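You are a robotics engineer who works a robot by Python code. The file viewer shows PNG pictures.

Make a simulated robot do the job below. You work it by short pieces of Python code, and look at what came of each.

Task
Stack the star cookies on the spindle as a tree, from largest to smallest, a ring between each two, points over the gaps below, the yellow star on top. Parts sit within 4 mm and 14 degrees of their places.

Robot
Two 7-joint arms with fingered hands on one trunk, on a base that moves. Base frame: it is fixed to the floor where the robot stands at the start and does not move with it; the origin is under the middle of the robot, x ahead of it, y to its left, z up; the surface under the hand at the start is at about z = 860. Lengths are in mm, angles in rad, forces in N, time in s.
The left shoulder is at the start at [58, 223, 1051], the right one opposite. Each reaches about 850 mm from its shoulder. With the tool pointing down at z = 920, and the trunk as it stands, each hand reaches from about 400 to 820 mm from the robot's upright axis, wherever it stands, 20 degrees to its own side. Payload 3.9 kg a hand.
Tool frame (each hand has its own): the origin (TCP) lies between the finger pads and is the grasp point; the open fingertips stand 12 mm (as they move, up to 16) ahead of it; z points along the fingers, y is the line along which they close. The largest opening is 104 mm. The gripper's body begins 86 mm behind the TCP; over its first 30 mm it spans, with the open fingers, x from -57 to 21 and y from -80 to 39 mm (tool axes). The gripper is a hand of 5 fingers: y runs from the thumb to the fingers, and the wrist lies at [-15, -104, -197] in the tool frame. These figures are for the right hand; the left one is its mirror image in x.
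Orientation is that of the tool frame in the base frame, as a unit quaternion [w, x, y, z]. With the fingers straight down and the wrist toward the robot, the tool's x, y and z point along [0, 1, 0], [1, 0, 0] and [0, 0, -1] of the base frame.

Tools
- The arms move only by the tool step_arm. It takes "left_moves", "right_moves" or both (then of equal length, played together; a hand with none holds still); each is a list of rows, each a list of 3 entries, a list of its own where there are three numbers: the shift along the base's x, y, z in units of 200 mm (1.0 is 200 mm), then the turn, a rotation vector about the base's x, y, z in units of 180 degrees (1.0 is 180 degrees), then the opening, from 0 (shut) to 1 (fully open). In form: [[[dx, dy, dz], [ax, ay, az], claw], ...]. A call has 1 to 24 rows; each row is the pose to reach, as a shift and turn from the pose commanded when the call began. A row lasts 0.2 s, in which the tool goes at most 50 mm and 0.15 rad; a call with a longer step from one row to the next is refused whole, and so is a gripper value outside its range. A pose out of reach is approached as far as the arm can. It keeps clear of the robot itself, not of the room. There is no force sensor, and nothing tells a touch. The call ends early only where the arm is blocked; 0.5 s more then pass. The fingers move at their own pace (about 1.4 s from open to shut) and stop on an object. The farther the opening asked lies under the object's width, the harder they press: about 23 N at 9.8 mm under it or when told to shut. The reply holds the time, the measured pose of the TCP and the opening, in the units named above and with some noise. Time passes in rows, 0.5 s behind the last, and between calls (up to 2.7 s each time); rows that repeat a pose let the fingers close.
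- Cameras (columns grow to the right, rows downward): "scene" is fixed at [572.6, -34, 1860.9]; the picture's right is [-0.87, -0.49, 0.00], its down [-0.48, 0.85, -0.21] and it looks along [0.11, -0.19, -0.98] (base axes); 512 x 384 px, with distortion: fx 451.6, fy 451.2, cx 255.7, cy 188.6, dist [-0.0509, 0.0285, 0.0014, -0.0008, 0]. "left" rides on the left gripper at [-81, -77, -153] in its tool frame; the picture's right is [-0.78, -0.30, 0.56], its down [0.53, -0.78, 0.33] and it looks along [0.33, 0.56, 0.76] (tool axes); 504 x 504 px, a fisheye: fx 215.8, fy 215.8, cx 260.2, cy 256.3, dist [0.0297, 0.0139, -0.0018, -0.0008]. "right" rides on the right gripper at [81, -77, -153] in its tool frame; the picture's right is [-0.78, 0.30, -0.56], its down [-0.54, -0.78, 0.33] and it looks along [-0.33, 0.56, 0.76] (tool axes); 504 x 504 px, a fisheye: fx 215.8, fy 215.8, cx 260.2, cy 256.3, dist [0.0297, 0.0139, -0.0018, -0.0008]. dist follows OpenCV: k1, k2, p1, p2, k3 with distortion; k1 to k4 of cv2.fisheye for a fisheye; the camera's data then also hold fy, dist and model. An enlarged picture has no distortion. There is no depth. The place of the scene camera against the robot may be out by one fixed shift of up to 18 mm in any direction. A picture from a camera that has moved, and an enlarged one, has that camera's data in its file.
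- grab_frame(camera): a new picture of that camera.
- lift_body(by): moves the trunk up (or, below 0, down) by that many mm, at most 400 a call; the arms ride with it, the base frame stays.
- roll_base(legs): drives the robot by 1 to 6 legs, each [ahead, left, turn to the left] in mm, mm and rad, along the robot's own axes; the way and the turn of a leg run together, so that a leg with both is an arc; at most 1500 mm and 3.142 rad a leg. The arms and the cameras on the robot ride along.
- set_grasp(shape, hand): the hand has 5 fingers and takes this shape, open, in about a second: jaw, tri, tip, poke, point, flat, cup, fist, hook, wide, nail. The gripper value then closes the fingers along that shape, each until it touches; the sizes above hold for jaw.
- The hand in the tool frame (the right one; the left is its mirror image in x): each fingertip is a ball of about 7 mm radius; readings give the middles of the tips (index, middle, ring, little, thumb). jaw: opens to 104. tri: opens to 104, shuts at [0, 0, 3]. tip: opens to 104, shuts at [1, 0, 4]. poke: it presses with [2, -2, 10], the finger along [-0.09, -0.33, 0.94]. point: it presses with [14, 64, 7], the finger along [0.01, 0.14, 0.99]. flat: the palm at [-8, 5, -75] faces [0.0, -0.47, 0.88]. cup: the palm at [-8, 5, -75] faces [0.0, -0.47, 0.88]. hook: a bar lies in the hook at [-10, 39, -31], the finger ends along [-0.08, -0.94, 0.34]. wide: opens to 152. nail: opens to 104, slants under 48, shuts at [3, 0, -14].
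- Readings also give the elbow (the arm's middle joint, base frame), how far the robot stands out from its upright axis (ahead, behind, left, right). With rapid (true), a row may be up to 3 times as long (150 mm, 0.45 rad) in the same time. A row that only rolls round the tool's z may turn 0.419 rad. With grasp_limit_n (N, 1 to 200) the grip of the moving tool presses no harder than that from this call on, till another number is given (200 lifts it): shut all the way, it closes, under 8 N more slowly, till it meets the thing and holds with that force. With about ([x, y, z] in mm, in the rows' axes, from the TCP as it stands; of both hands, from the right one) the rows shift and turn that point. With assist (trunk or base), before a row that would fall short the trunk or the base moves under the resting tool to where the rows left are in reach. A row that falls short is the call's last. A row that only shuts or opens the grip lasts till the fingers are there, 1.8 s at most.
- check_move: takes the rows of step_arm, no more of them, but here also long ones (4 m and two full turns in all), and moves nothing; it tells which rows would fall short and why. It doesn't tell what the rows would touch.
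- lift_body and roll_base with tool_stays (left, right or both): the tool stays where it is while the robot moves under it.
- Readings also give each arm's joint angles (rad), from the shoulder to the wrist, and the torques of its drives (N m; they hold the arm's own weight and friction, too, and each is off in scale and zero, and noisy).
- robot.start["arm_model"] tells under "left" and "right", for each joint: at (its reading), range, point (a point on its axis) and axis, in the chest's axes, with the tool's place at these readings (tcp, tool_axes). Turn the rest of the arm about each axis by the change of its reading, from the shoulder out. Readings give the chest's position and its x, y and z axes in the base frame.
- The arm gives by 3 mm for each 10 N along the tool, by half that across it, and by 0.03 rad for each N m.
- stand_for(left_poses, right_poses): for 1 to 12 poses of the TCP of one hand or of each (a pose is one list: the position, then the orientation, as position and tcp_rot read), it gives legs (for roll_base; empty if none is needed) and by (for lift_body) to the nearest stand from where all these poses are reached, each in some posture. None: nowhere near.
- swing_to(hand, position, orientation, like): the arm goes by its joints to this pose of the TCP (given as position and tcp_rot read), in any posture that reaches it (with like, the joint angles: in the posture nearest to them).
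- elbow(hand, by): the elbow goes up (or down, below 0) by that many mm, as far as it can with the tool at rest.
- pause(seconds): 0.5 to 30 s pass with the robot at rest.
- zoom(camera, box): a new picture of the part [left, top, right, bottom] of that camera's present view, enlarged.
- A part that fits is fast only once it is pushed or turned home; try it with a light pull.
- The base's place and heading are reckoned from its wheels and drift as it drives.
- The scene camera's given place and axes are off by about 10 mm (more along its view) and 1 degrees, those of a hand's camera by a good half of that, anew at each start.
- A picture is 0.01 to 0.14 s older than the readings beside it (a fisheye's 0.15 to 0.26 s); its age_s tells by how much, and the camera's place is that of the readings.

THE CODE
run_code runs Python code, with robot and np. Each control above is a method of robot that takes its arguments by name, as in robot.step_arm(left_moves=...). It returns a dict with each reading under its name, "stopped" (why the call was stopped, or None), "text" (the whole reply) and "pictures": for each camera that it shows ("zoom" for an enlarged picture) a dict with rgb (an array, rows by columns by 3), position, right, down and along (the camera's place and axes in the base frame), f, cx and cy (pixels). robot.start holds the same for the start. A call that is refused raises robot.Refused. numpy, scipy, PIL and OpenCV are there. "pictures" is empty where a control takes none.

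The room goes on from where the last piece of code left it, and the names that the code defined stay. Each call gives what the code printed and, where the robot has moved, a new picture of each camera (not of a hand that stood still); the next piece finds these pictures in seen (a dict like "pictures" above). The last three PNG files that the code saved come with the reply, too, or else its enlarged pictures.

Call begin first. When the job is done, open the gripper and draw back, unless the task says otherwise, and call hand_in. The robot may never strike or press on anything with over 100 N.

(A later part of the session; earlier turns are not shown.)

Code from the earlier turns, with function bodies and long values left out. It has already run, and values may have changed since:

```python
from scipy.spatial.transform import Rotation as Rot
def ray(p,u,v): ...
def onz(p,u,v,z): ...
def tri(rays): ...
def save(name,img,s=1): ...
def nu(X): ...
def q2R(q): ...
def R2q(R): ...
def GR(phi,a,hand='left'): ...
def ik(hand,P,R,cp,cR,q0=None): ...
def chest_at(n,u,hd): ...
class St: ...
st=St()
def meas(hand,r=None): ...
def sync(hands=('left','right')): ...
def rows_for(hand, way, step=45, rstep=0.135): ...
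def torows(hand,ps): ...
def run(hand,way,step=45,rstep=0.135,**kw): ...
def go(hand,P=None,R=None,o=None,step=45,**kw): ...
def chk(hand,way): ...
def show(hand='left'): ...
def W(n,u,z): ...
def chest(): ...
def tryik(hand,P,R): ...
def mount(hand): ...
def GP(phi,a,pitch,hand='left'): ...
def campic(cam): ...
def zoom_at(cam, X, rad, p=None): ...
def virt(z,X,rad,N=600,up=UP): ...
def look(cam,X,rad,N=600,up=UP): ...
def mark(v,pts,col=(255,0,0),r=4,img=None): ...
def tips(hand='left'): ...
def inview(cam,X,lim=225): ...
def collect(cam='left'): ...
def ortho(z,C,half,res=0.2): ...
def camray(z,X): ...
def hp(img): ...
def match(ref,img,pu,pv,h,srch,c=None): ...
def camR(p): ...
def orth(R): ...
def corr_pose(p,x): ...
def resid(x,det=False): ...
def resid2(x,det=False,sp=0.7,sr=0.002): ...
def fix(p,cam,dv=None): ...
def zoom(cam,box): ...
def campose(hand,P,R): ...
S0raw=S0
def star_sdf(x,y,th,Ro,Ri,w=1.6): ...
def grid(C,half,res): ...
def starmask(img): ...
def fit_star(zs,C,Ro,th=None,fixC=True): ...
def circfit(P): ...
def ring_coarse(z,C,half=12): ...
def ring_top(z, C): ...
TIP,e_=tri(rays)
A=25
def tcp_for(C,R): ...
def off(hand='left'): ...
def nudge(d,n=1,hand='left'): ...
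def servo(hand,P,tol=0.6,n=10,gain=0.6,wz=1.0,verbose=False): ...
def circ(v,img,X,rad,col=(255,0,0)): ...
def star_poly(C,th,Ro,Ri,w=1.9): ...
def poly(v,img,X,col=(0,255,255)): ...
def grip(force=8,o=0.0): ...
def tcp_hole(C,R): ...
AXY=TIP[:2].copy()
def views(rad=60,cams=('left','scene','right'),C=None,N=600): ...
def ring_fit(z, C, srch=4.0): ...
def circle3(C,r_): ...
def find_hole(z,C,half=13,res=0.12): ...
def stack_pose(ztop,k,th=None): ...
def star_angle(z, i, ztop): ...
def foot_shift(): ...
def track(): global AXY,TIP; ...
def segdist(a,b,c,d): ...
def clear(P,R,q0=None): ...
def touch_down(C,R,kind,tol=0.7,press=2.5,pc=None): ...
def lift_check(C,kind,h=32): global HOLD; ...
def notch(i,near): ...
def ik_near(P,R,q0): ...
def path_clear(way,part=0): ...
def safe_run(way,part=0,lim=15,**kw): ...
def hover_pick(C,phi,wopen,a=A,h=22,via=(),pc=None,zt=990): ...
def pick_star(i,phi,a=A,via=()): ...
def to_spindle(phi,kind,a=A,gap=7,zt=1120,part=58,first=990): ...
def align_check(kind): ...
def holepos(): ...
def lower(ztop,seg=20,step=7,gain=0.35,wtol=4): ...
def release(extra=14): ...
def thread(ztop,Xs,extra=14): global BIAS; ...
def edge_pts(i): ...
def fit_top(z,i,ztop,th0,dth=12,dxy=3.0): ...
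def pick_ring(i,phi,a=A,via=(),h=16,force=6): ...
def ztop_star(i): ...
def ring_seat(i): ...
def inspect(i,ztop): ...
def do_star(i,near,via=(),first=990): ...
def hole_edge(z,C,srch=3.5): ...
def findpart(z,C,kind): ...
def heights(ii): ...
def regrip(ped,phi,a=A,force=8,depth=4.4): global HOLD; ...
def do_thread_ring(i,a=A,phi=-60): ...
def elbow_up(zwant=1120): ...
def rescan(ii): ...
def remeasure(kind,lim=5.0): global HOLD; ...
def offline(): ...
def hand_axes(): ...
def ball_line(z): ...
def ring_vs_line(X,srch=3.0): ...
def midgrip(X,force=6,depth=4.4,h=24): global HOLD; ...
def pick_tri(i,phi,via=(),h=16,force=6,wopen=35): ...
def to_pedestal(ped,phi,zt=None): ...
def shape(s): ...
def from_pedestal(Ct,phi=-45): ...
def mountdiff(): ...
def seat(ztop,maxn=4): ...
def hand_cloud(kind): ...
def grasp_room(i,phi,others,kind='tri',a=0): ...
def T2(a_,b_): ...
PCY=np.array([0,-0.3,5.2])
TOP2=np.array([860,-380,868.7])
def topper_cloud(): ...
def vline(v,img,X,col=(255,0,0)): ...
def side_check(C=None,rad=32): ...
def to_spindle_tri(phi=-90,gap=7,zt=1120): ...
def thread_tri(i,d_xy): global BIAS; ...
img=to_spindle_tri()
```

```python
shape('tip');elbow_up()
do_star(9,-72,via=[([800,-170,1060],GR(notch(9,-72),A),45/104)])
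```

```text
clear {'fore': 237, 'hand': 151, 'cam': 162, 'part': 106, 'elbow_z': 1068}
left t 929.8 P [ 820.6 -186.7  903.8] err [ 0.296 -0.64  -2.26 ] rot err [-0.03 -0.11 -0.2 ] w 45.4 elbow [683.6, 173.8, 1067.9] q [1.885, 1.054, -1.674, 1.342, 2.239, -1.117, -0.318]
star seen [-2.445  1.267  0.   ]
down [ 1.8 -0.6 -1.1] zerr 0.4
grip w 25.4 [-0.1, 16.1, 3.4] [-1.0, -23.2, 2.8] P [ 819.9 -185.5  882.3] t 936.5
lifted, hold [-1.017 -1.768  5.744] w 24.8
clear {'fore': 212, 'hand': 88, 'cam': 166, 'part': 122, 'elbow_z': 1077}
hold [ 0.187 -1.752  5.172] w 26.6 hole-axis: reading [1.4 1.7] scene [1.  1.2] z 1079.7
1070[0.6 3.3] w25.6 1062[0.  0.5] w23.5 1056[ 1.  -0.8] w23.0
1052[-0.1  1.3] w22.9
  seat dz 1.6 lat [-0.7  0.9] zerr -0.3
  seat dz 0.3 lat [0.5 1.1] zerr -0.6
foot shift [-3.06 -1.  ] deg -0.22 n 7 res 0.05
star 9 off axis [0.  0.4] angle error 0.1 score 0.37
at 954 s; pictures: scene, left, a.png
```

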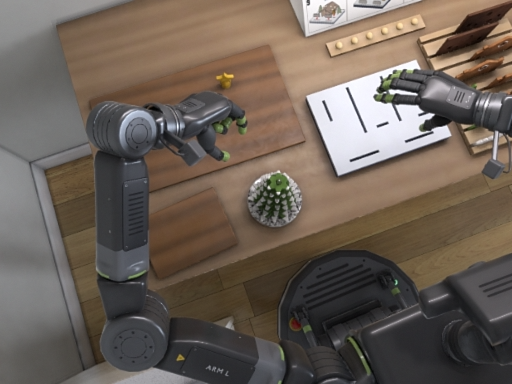

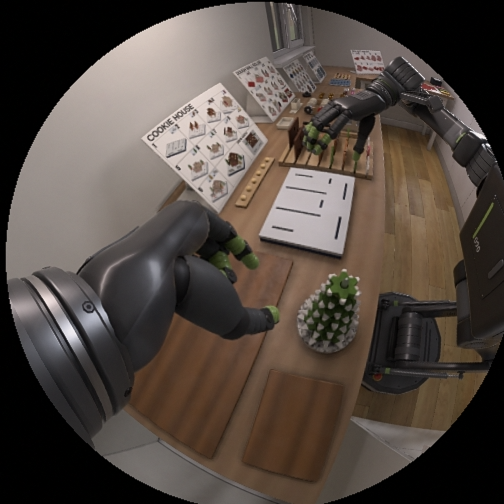

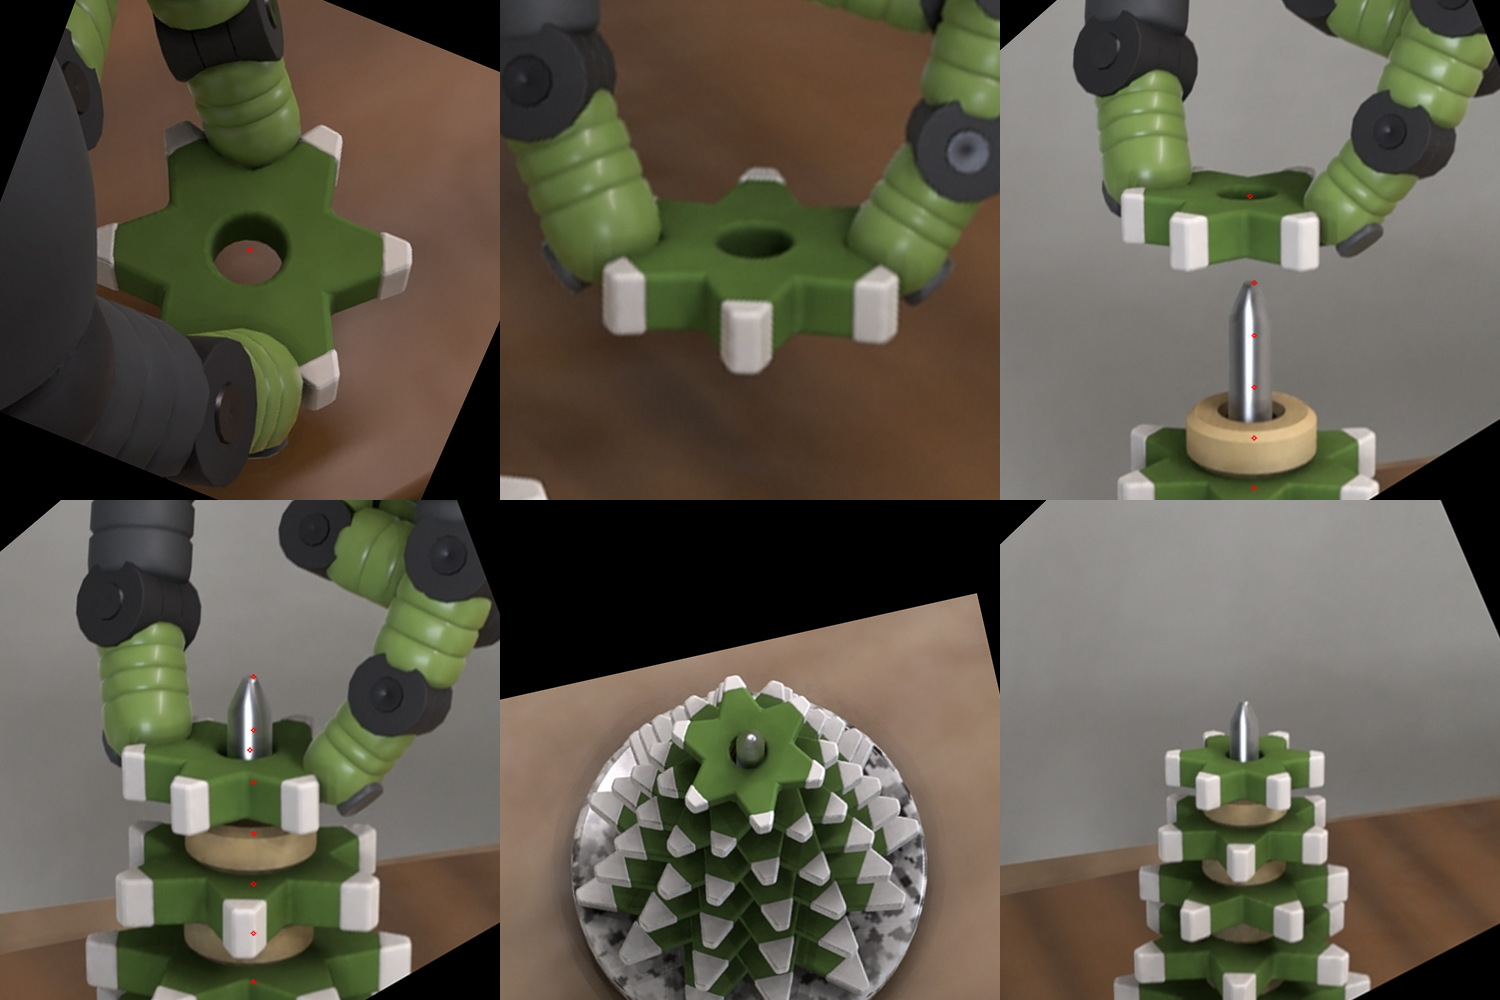

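```python
st.r=robot.pause(seconds=0.5)
def yellow(img):
    f=img.astype(float);return (f[...,0]>f[...,2]*2.2)&(f[...,1]>0.66*f[...,0])&(f[...,0]>70)
zs=zoom_at('scene',TOP2+[0,0,35],45)
img,to=ortho(zs,TOP2+[0,0,42.5],35,0.12)
shape('tri');elbow_up()
Ry=GR(-50,0);Py=TOP2+[1,-1,37]-Ry@PCY
safe_run([([800,-260,1080],GR(-60,0),22/104),([Py[0],Py[1],1010],Ry,None),(Py+[0,0,42],None,None,20)],step=30,rstep=0.1)
st.r=robot.pause(seconds=0.5);show()
VT=[virt(zs,TOP2+[0,0,35],40,600),look('left',TOP2+[0,0,35],40,600),look('right',TOP2+[0,0,35],40,600)]
save('a.png',np.hstack([v['rgb'] for v in VT]))
```

```text
clear {'fore': 99, 'hand': 151, 'cam': 157, 'part': 144, 'elbow_z': 1132}
left t 960.9 P [ 862.4 -382.1  950.8] err [ 1.207 -0.87  -2.1  ] rot err [ 0.12 -0.32 -0.48] w 23.7 elbow [680.5, -14.6, 1134.2] q [2.073, 0.445, -1.861, 1.051, 1.651, -0.986, 0.407]
at 961 s; pictures: scene, left, a.png
```

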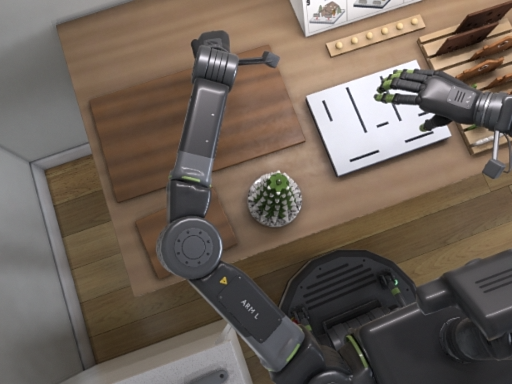

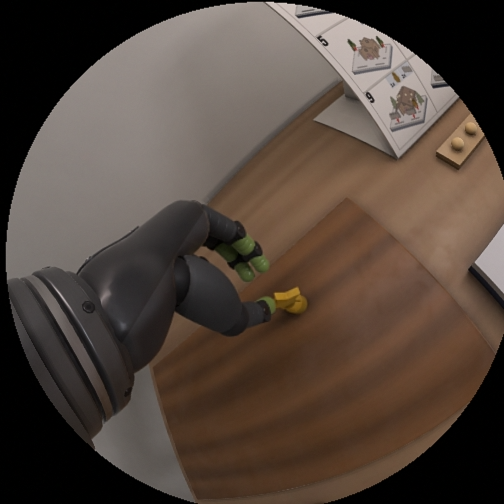

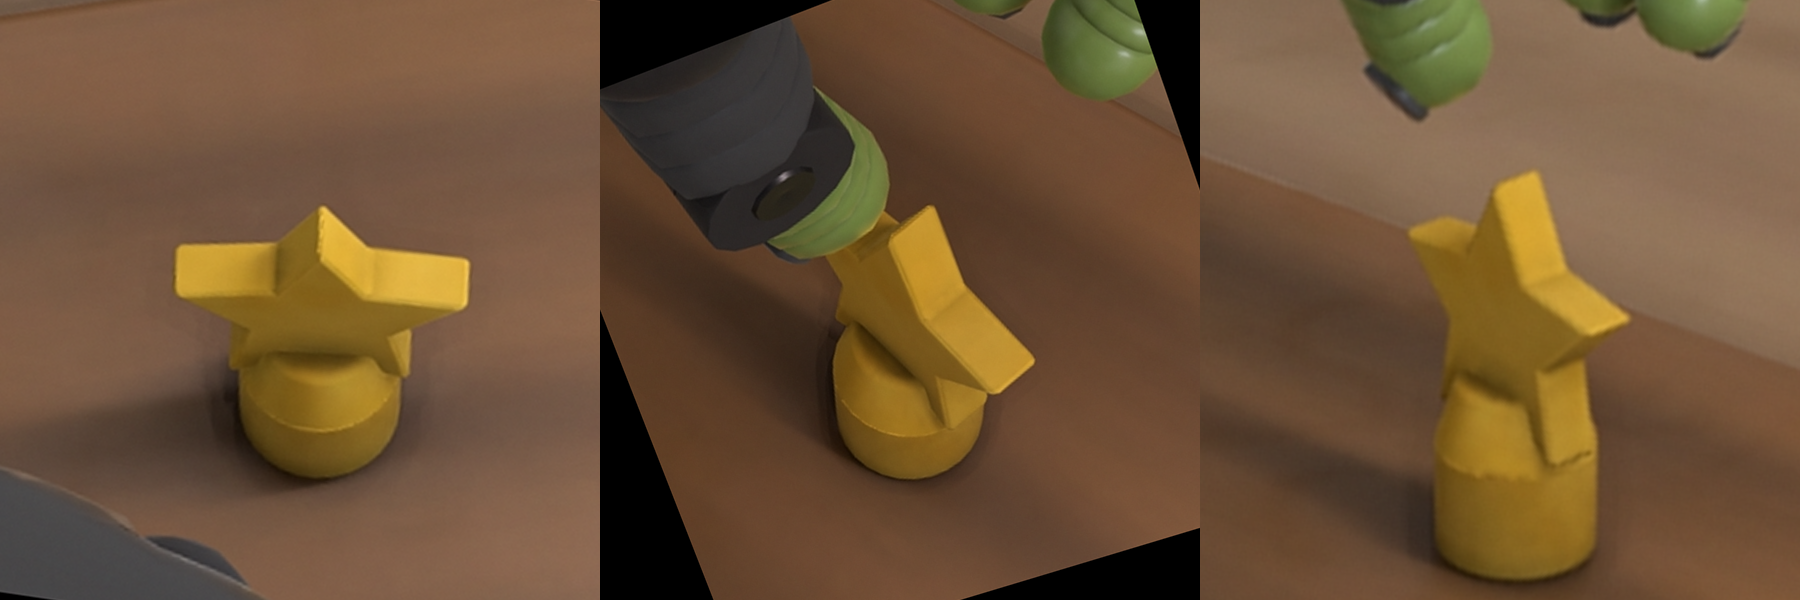

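```python
top_s=onz(VT[0],321.5,233,926.5);top_l=onz(VT[1],311,225,926.5);print(top_s,top_l,tri([ray(VT[0],321.5,233),ray(VT[2],315,179)]))
aL,aR=onz(VT[0],177,270,911.5),onz(VT[0],468,284,911.5);az=np.degrees(np.arctan2(*(aL-aR)[[1,0]]));print(aL,aR,az,(aL+aR)/2)
TOP3=np.r_[(0.5*(aL+aR)/2+0.5*top_l)[:2],868.7];Ry=GR(az-90,0);Py=TOP3+[0,0,37]-Ry@PCY;print(Py)
go('left',Py+[0,0,36]+[0,0,0.8],Ry,step=8);st.r=robot.pause(seconds=0.5);print(meas('left')[0]-Py)
go('left',st.cmd['left'][0]+[0,0,-36],step=7);st.r=robot.pause(seconds=0.5);print(meas('left')[0]-Py)
i0=look('left',TOP3+[0,0,35],40,500)['rgb']
grip(6);Pgy,Rgy=meas('left');HY=Rgy.T@(TOP3-Pgy);print(HY)
go('left',st.cmd['left'][0]+[0,0,30],step=6);st.r=robot.pause(seconds=0.5);print(st.r['left_width'])
i2=look('left',TOP3+[0,0,65],40,500)['rgb'];i3=look('right',TOP3+[0,0,65],45,500)['rgb']
save('a.png',np.hstack([i0,i2,i3]))
```

```text
[ 856.912 -380.788  926.5  ] [ 857.519 -381.159  926.5  ] (array([ 858.145, -382.148,  922.409]), [0.19, 0.19])
[ 872.821 -370.033  911.5  ] [ 841.924 -393.151  911.5  ] 36.80528658257228 [ 857.372 -381.592  911.5  ]
[ 857.625 -381.616  910.9  ]
[ 1.075 -1.784 34.5  ]
[-0.625 -2.384 -0.5  ]
grip w 4.4 [-9.4, 7.5, 3.6] [0.1, -12.1, 3.4] P [ 856.9 -384.   910.5] t 967.0
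[ 1.844 -1.834 41.805]
2.5
at 969 s; pictures: scene, left, a.png
```

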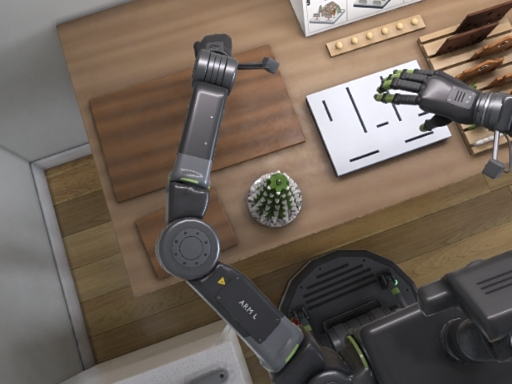

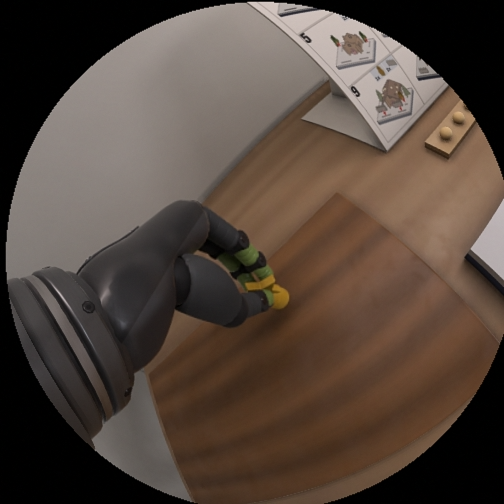

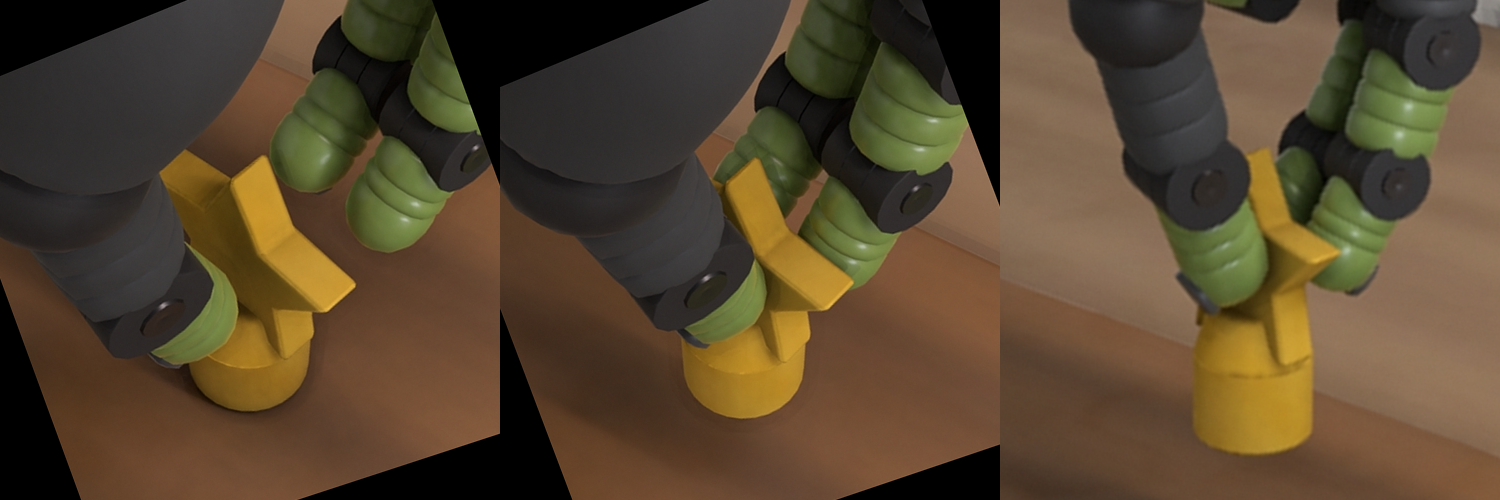

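```python
HOLD=np.array([1.2,-0.8,41.8]);BIAS=np.zeros(2);Rp=GR(-55,0);c=st.cmd['left'][0];Ph=tcp_hole(TIP+[0,0,7],Rp)
safe_run([([c[0],c[1],1000],None,None),([750,-280,1150],Rp,None),([Ph[0],Ph[1],1150],Rp,None),(Ph+[0,0,1],None,None,10)],part=25,step=30,rstep=0.1)
st.r=robot.pause(seconds=0.5);print(holepos()-TIP,off(),st.r['left_width'])
def top_views(rad=40):
    st.r=robot.pause(seconds=0.5);ims=[]
    for cam in ('left','right'):
        v=look(cam,TIP+[0,0,15],rad,800);im=v['rgb'].copy();vline(v,im,TIP+[0,0,35],(0,255,255));ims.append(im);print(cam,'picture right is',v['right'][:2].round(2))
    return np.hstack(ims)
save('a.png',top_views())
```

```text
clear {'fore': 102, 'hand': 87, 'cam': 184, 'part': 188, 'elbow_z': 1136}
[ 0.101 -1.383  7.927] [-0.099  1.382  0.073] 3.6
left picture right is [-0.18 -0.98]
right picture right is [ 0.52 -0.86]
at 974 s; pictures: scene, left, a.png
```

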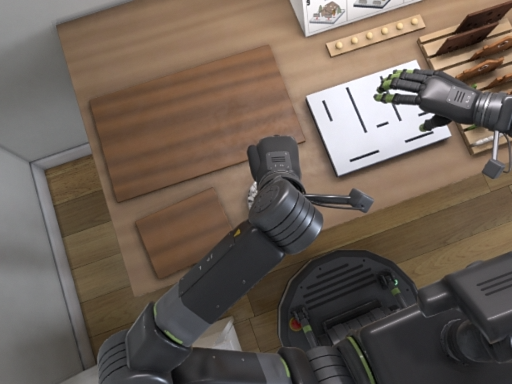

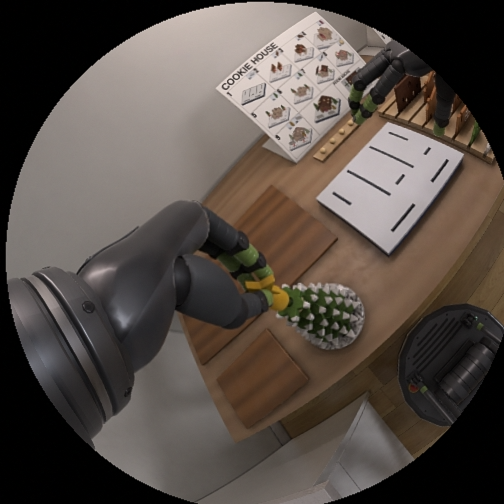

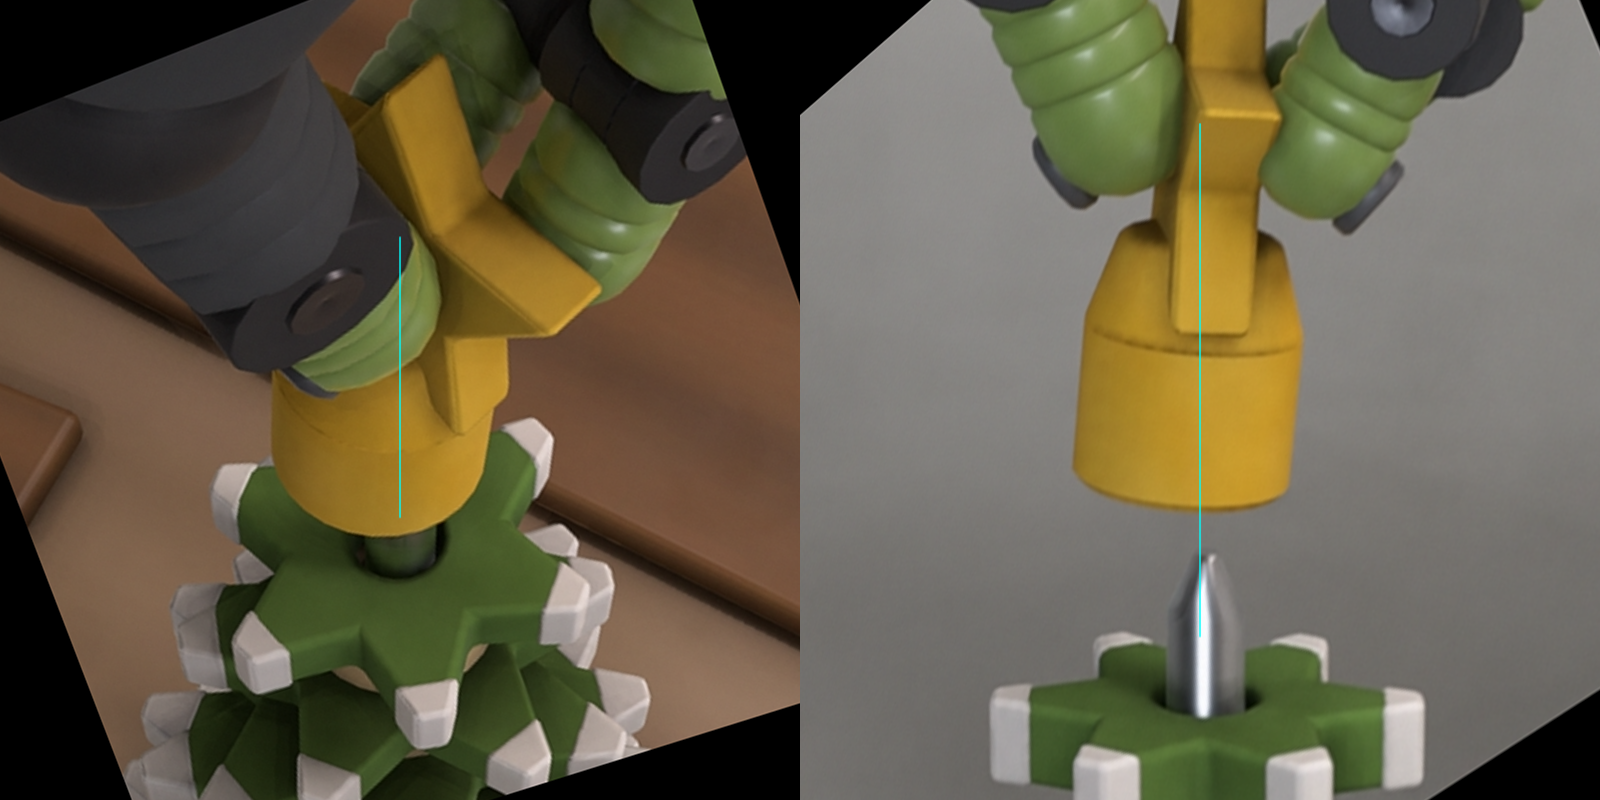

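```python
Pc,Rc=st.cmd['left'];HOLD=HOLD+Rc.T@np.array([-0.7,3.8,0])
foot=Pc+Rc@HOLD+np.array([0.6,-2.4,-1.0]);Rn=Rot.from_rotvec(np.radians(3.8)*np.array([-0.86,-0.52,0])).as_matrix()@Rc
go('left',foot-Rn@HOLD,Rn,step=2,rstep=0.02);print(holepos()-TIP)
save('a.png',top_views())
```

```text
[ 0.062 -0.288  5.524]
left picture right is [-0.24 -0.97]
right picture right is [ 0.52 -0.86]
at 976 s; pictures: scene, left, a.png
```

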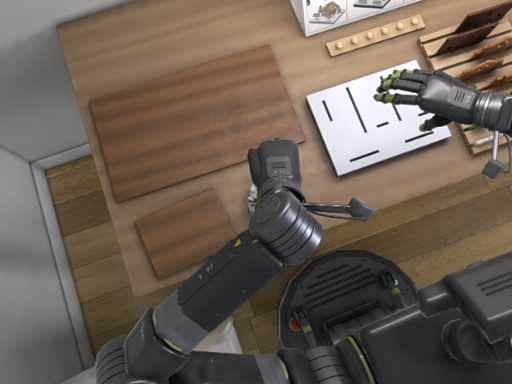

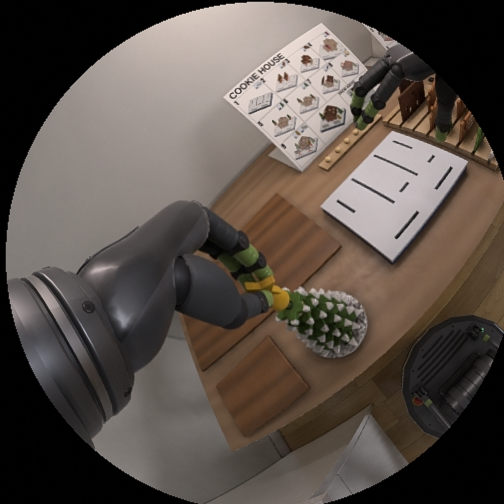

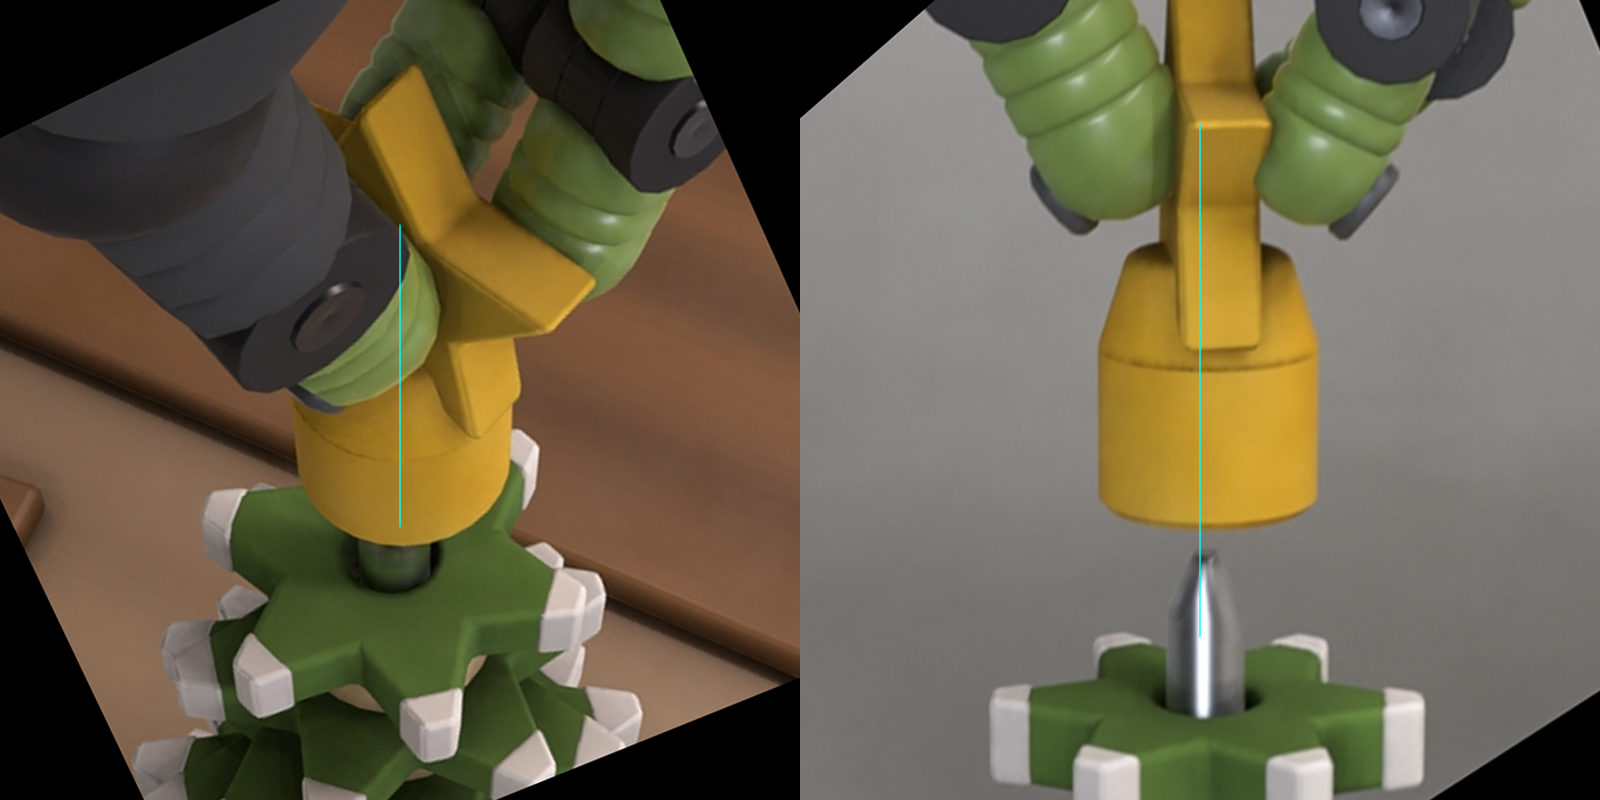

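```python
go('left',st.cmd['left'][0]+[0.7,0.6,-2]);go('left',st.cmd['left'][0]+[0,0,-10],step=2.5);print(holepos()-TIP,off(),st.r['left_width'])
i1=top_views()
go('left',st.cmd['left'][0]+[0,0,-5],step=2);print(holepos()-TIP,off(),st.r['left_width'])
i2=top_views()
save('a.png',np.vstack([i1,i2]),0.8)
```

```text
[ 0.342  0.437 -6.172] [0.255 1.673 1.18 ] 3.2
left picture right is [-0.24 -0.97]
right picture right is [ 0.52 -0.86]
[  2.054   0.814 -11.277] [-1.545  1.273  1.28 ] 3.2
left picture right is [-0.25 -0.97]
right picture right is [ 0.52 -0.86]
at 980 s; pictures: scene, left, a.png
```

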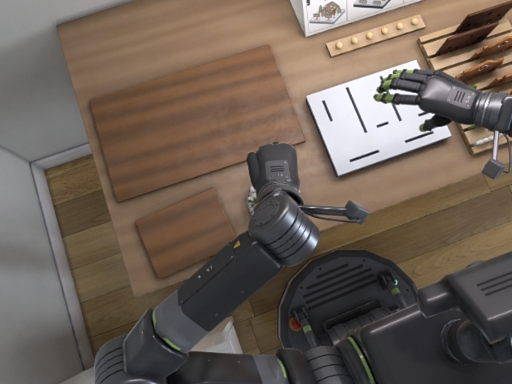

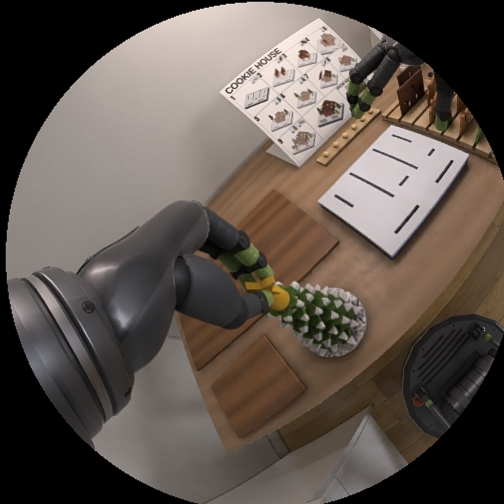

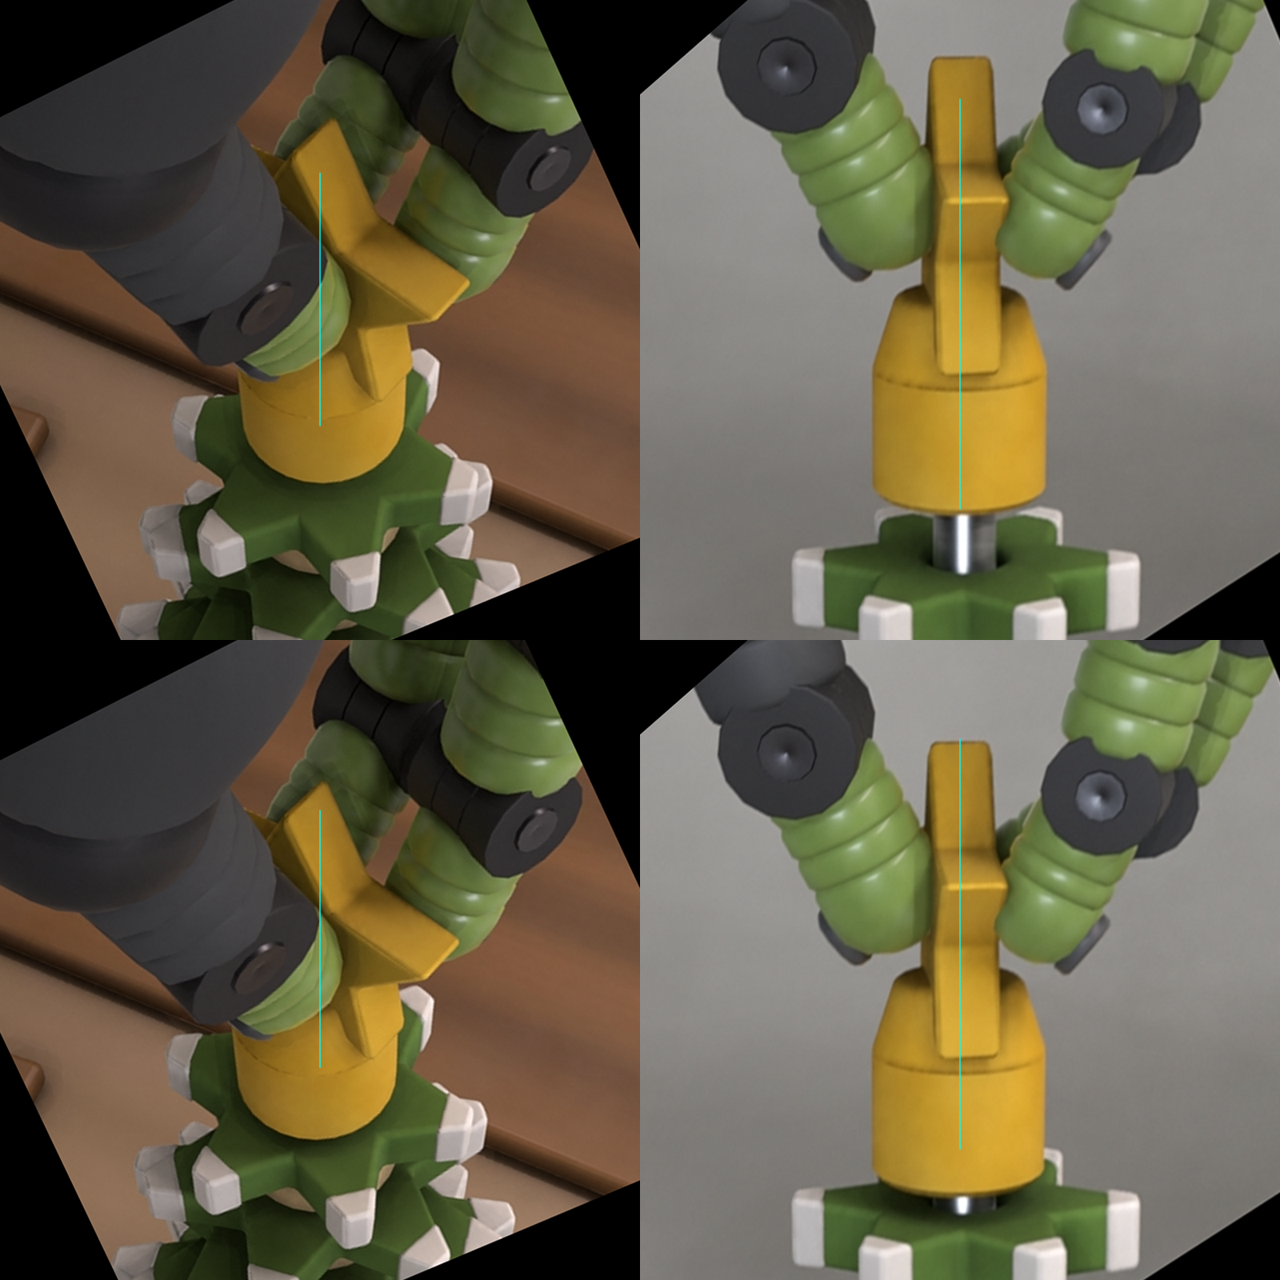

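```python
go('left',st.cmd['left'][0]+[0.2,-0.4,-3.6],step=1.2);print(holepos()-TIP,off(),st.r['left_width'])
i1=top_views()
go('left',o=28/104);run('left',[(None,None,None)]*4);c=st.cmd['left'][0]
run('left',[(c+[0,0,20],None,None,5),(c+[0,0,75],None,None,14)])
i2=top_views()
save('a.png',np.vstack([i1,i2]),0.8)
```

```text
[  1.942   0.737 -15.672] [-1.145  0.973  2.08 ] 3.1
left picture right is [-0.24 -0.97]
right picture right is [ 0.52 -0.86]
left picture right is [-0.24 -0.97]
right picture right is [ 0.52 -0.86]
at 986 s; pictures: scene, left, a.png
```

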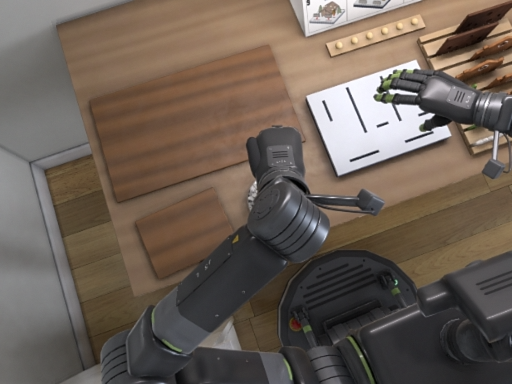

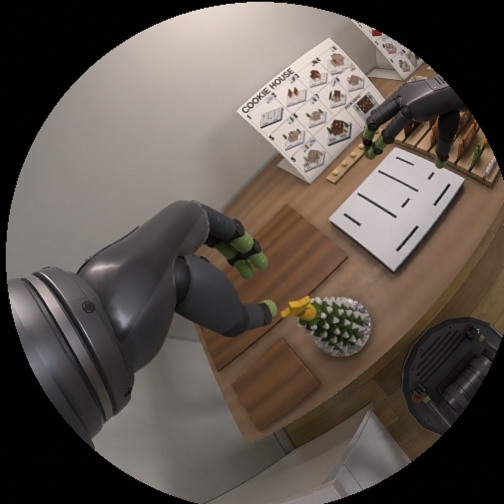

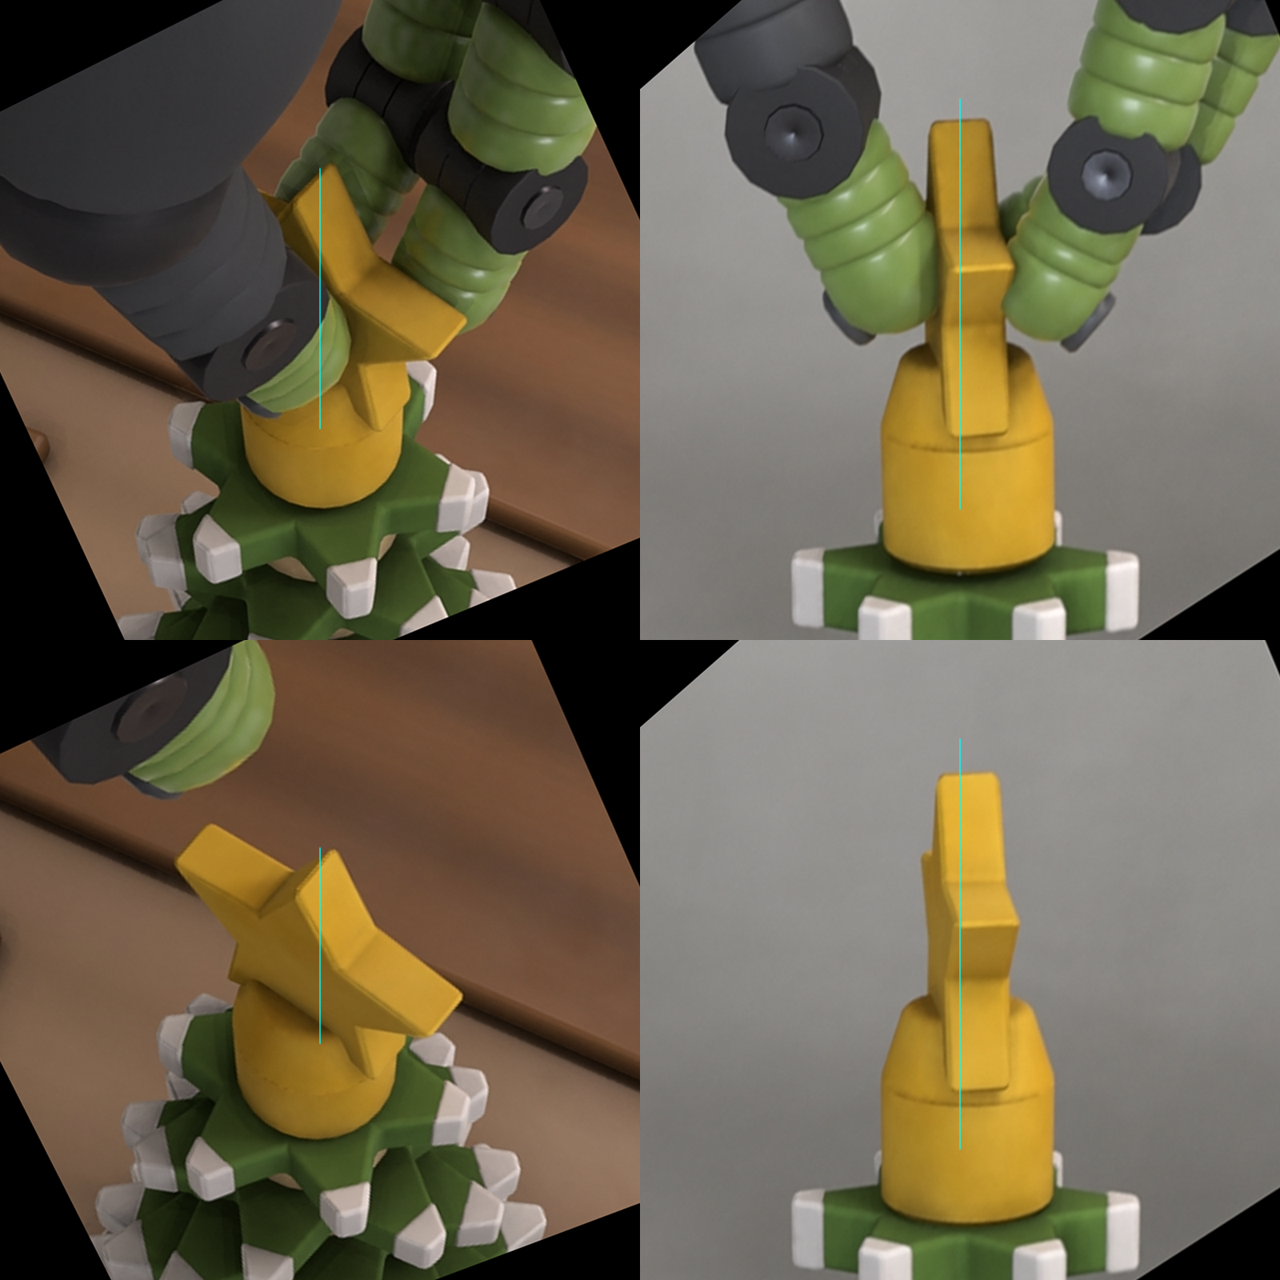

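```python
c=st.cmd['left'][0]
safe_run([([c[0]+60,c[1]+50,1190],None,None),([800,-70,1130],GR(-75,A),None),([800,-60,1040],None,1.0)],step=30,rstep=0.1)
st.r=robot.pause(seconds=3);track()
f=fit_top(zoom_at('scene',[*AXY,1050],45),9,ztop_star(9),59.4);print('top star',f)
ims=[]
for cam,rad,C in (('right',135,[*AXY,985]),('left',115,[*AXY,975]),('scene',85,[*AXY,950])):
    v=look(cam,C,rad,900);im=v['rgb'].copy()
    for i in range(10):
        th=np.radians(29.4-30*i)+np.arange(6)*np.pi/3;X=np.c_[AXY[0]+(57.5-4*i)*np.cos(th),AXY[1]+(57.5-4*i)*np.sin(th),np.full(6,ztop_star(i))]
        d=(X[:,:2]-AXY)@(v['position'][:2]-AXY)
        mark(v,X[d>-0.1*np.abs(d).max()],r=3,img=im)
    ims.append(im[:,150:750] if cam!='scene' else im[:,50:850])
save('a.png',np.hstack(ims))
sc=campic('scene');save('b.png',np.hstack([S0raw['rgb'],sc['rgb']]),1.7)
```

```text
clear {'fore': 263, 'hand': 147, 'cam': 250, 'part': 182, 'elbow_z': 1094}
foot shift [-3.06 -1.  ] deg -0.22 n 7 res 0.05
top star (array([-0.45,  1.25]), np.float64(58.21666666666667), np.float32(0.24903801))
at 997 s; pictures: scene, left, a.png, b.png
```

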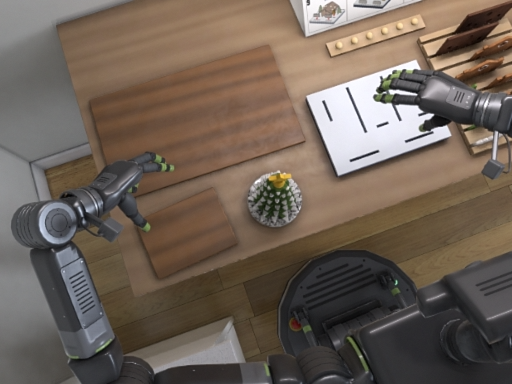

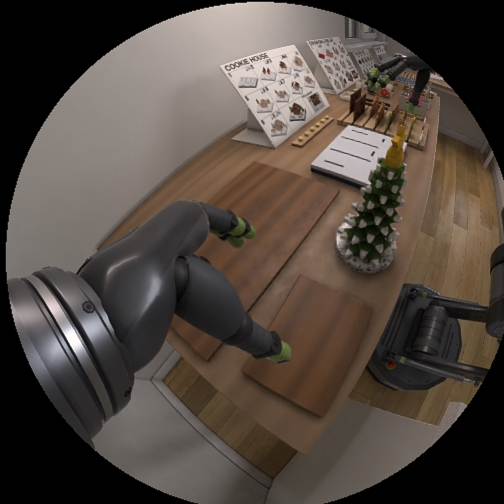

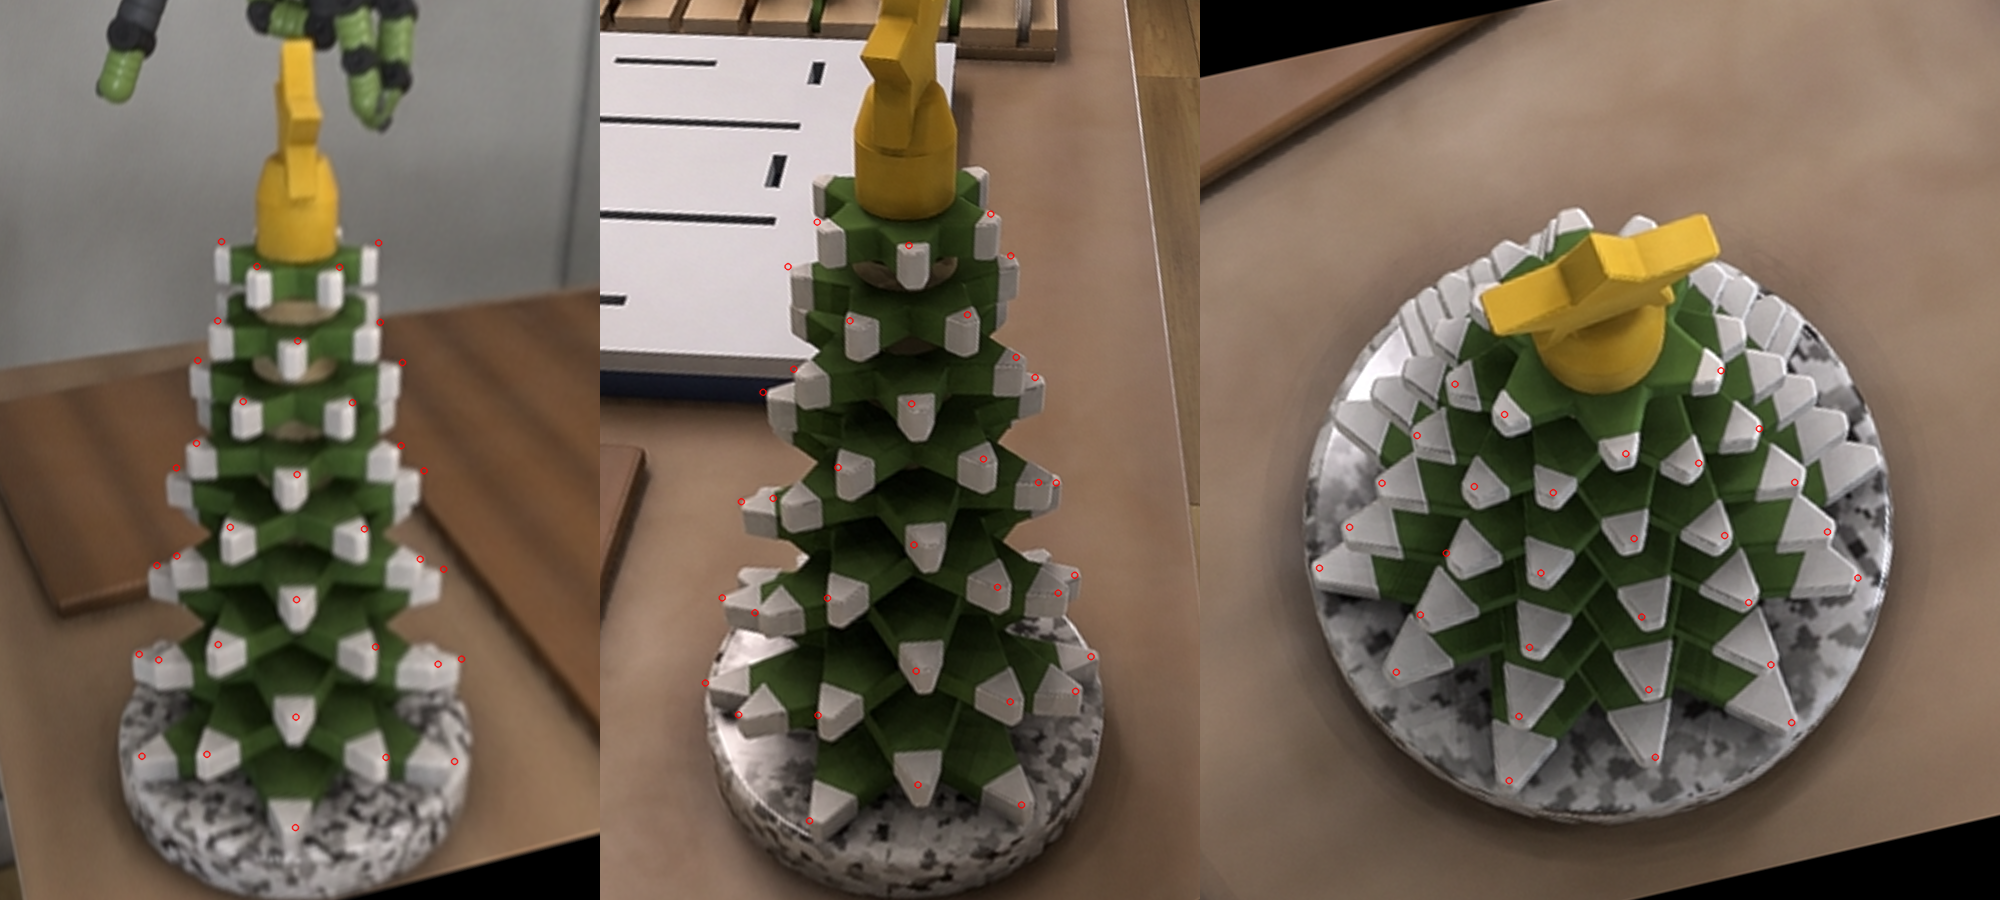

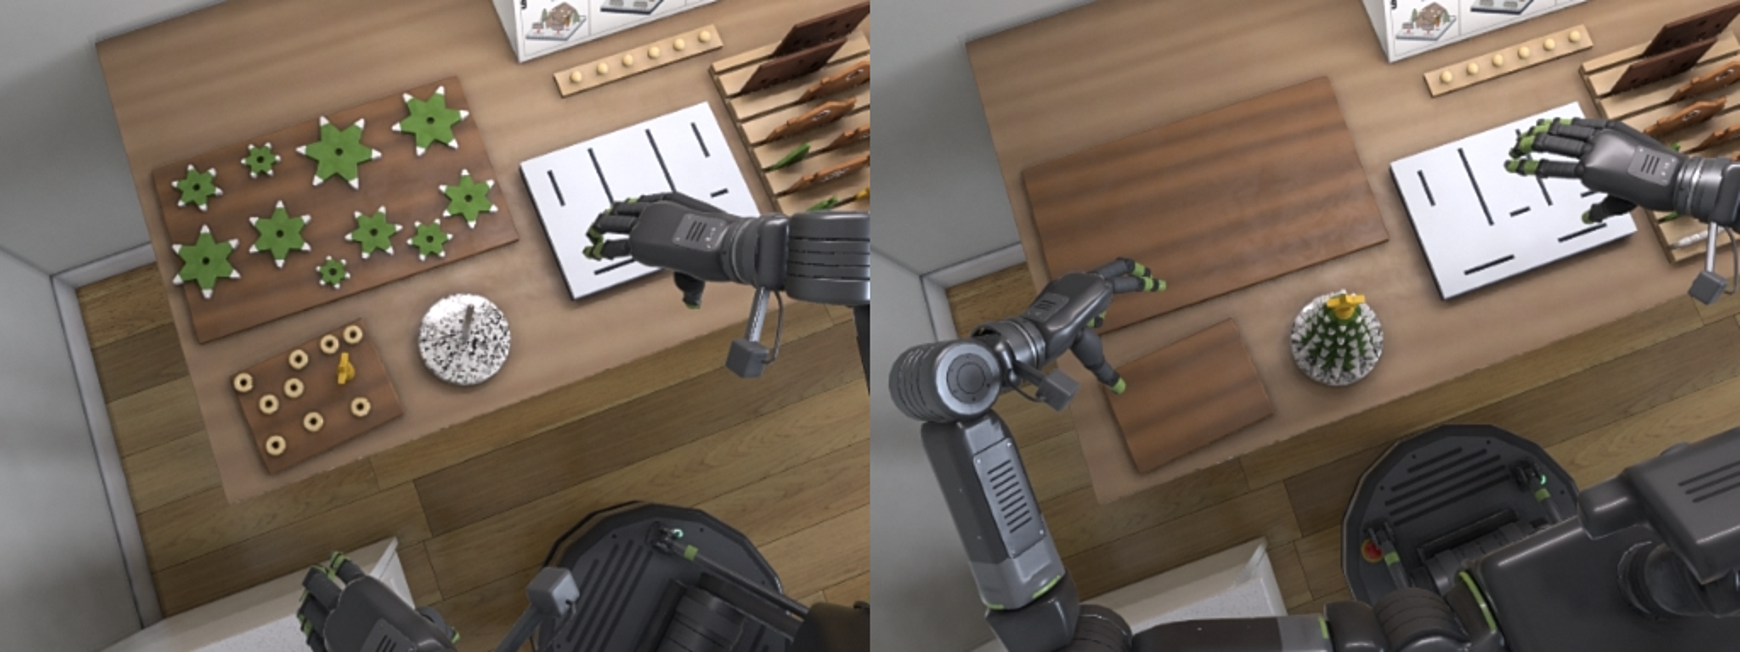

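Request:
hand_in()

```text
Handed in.
```

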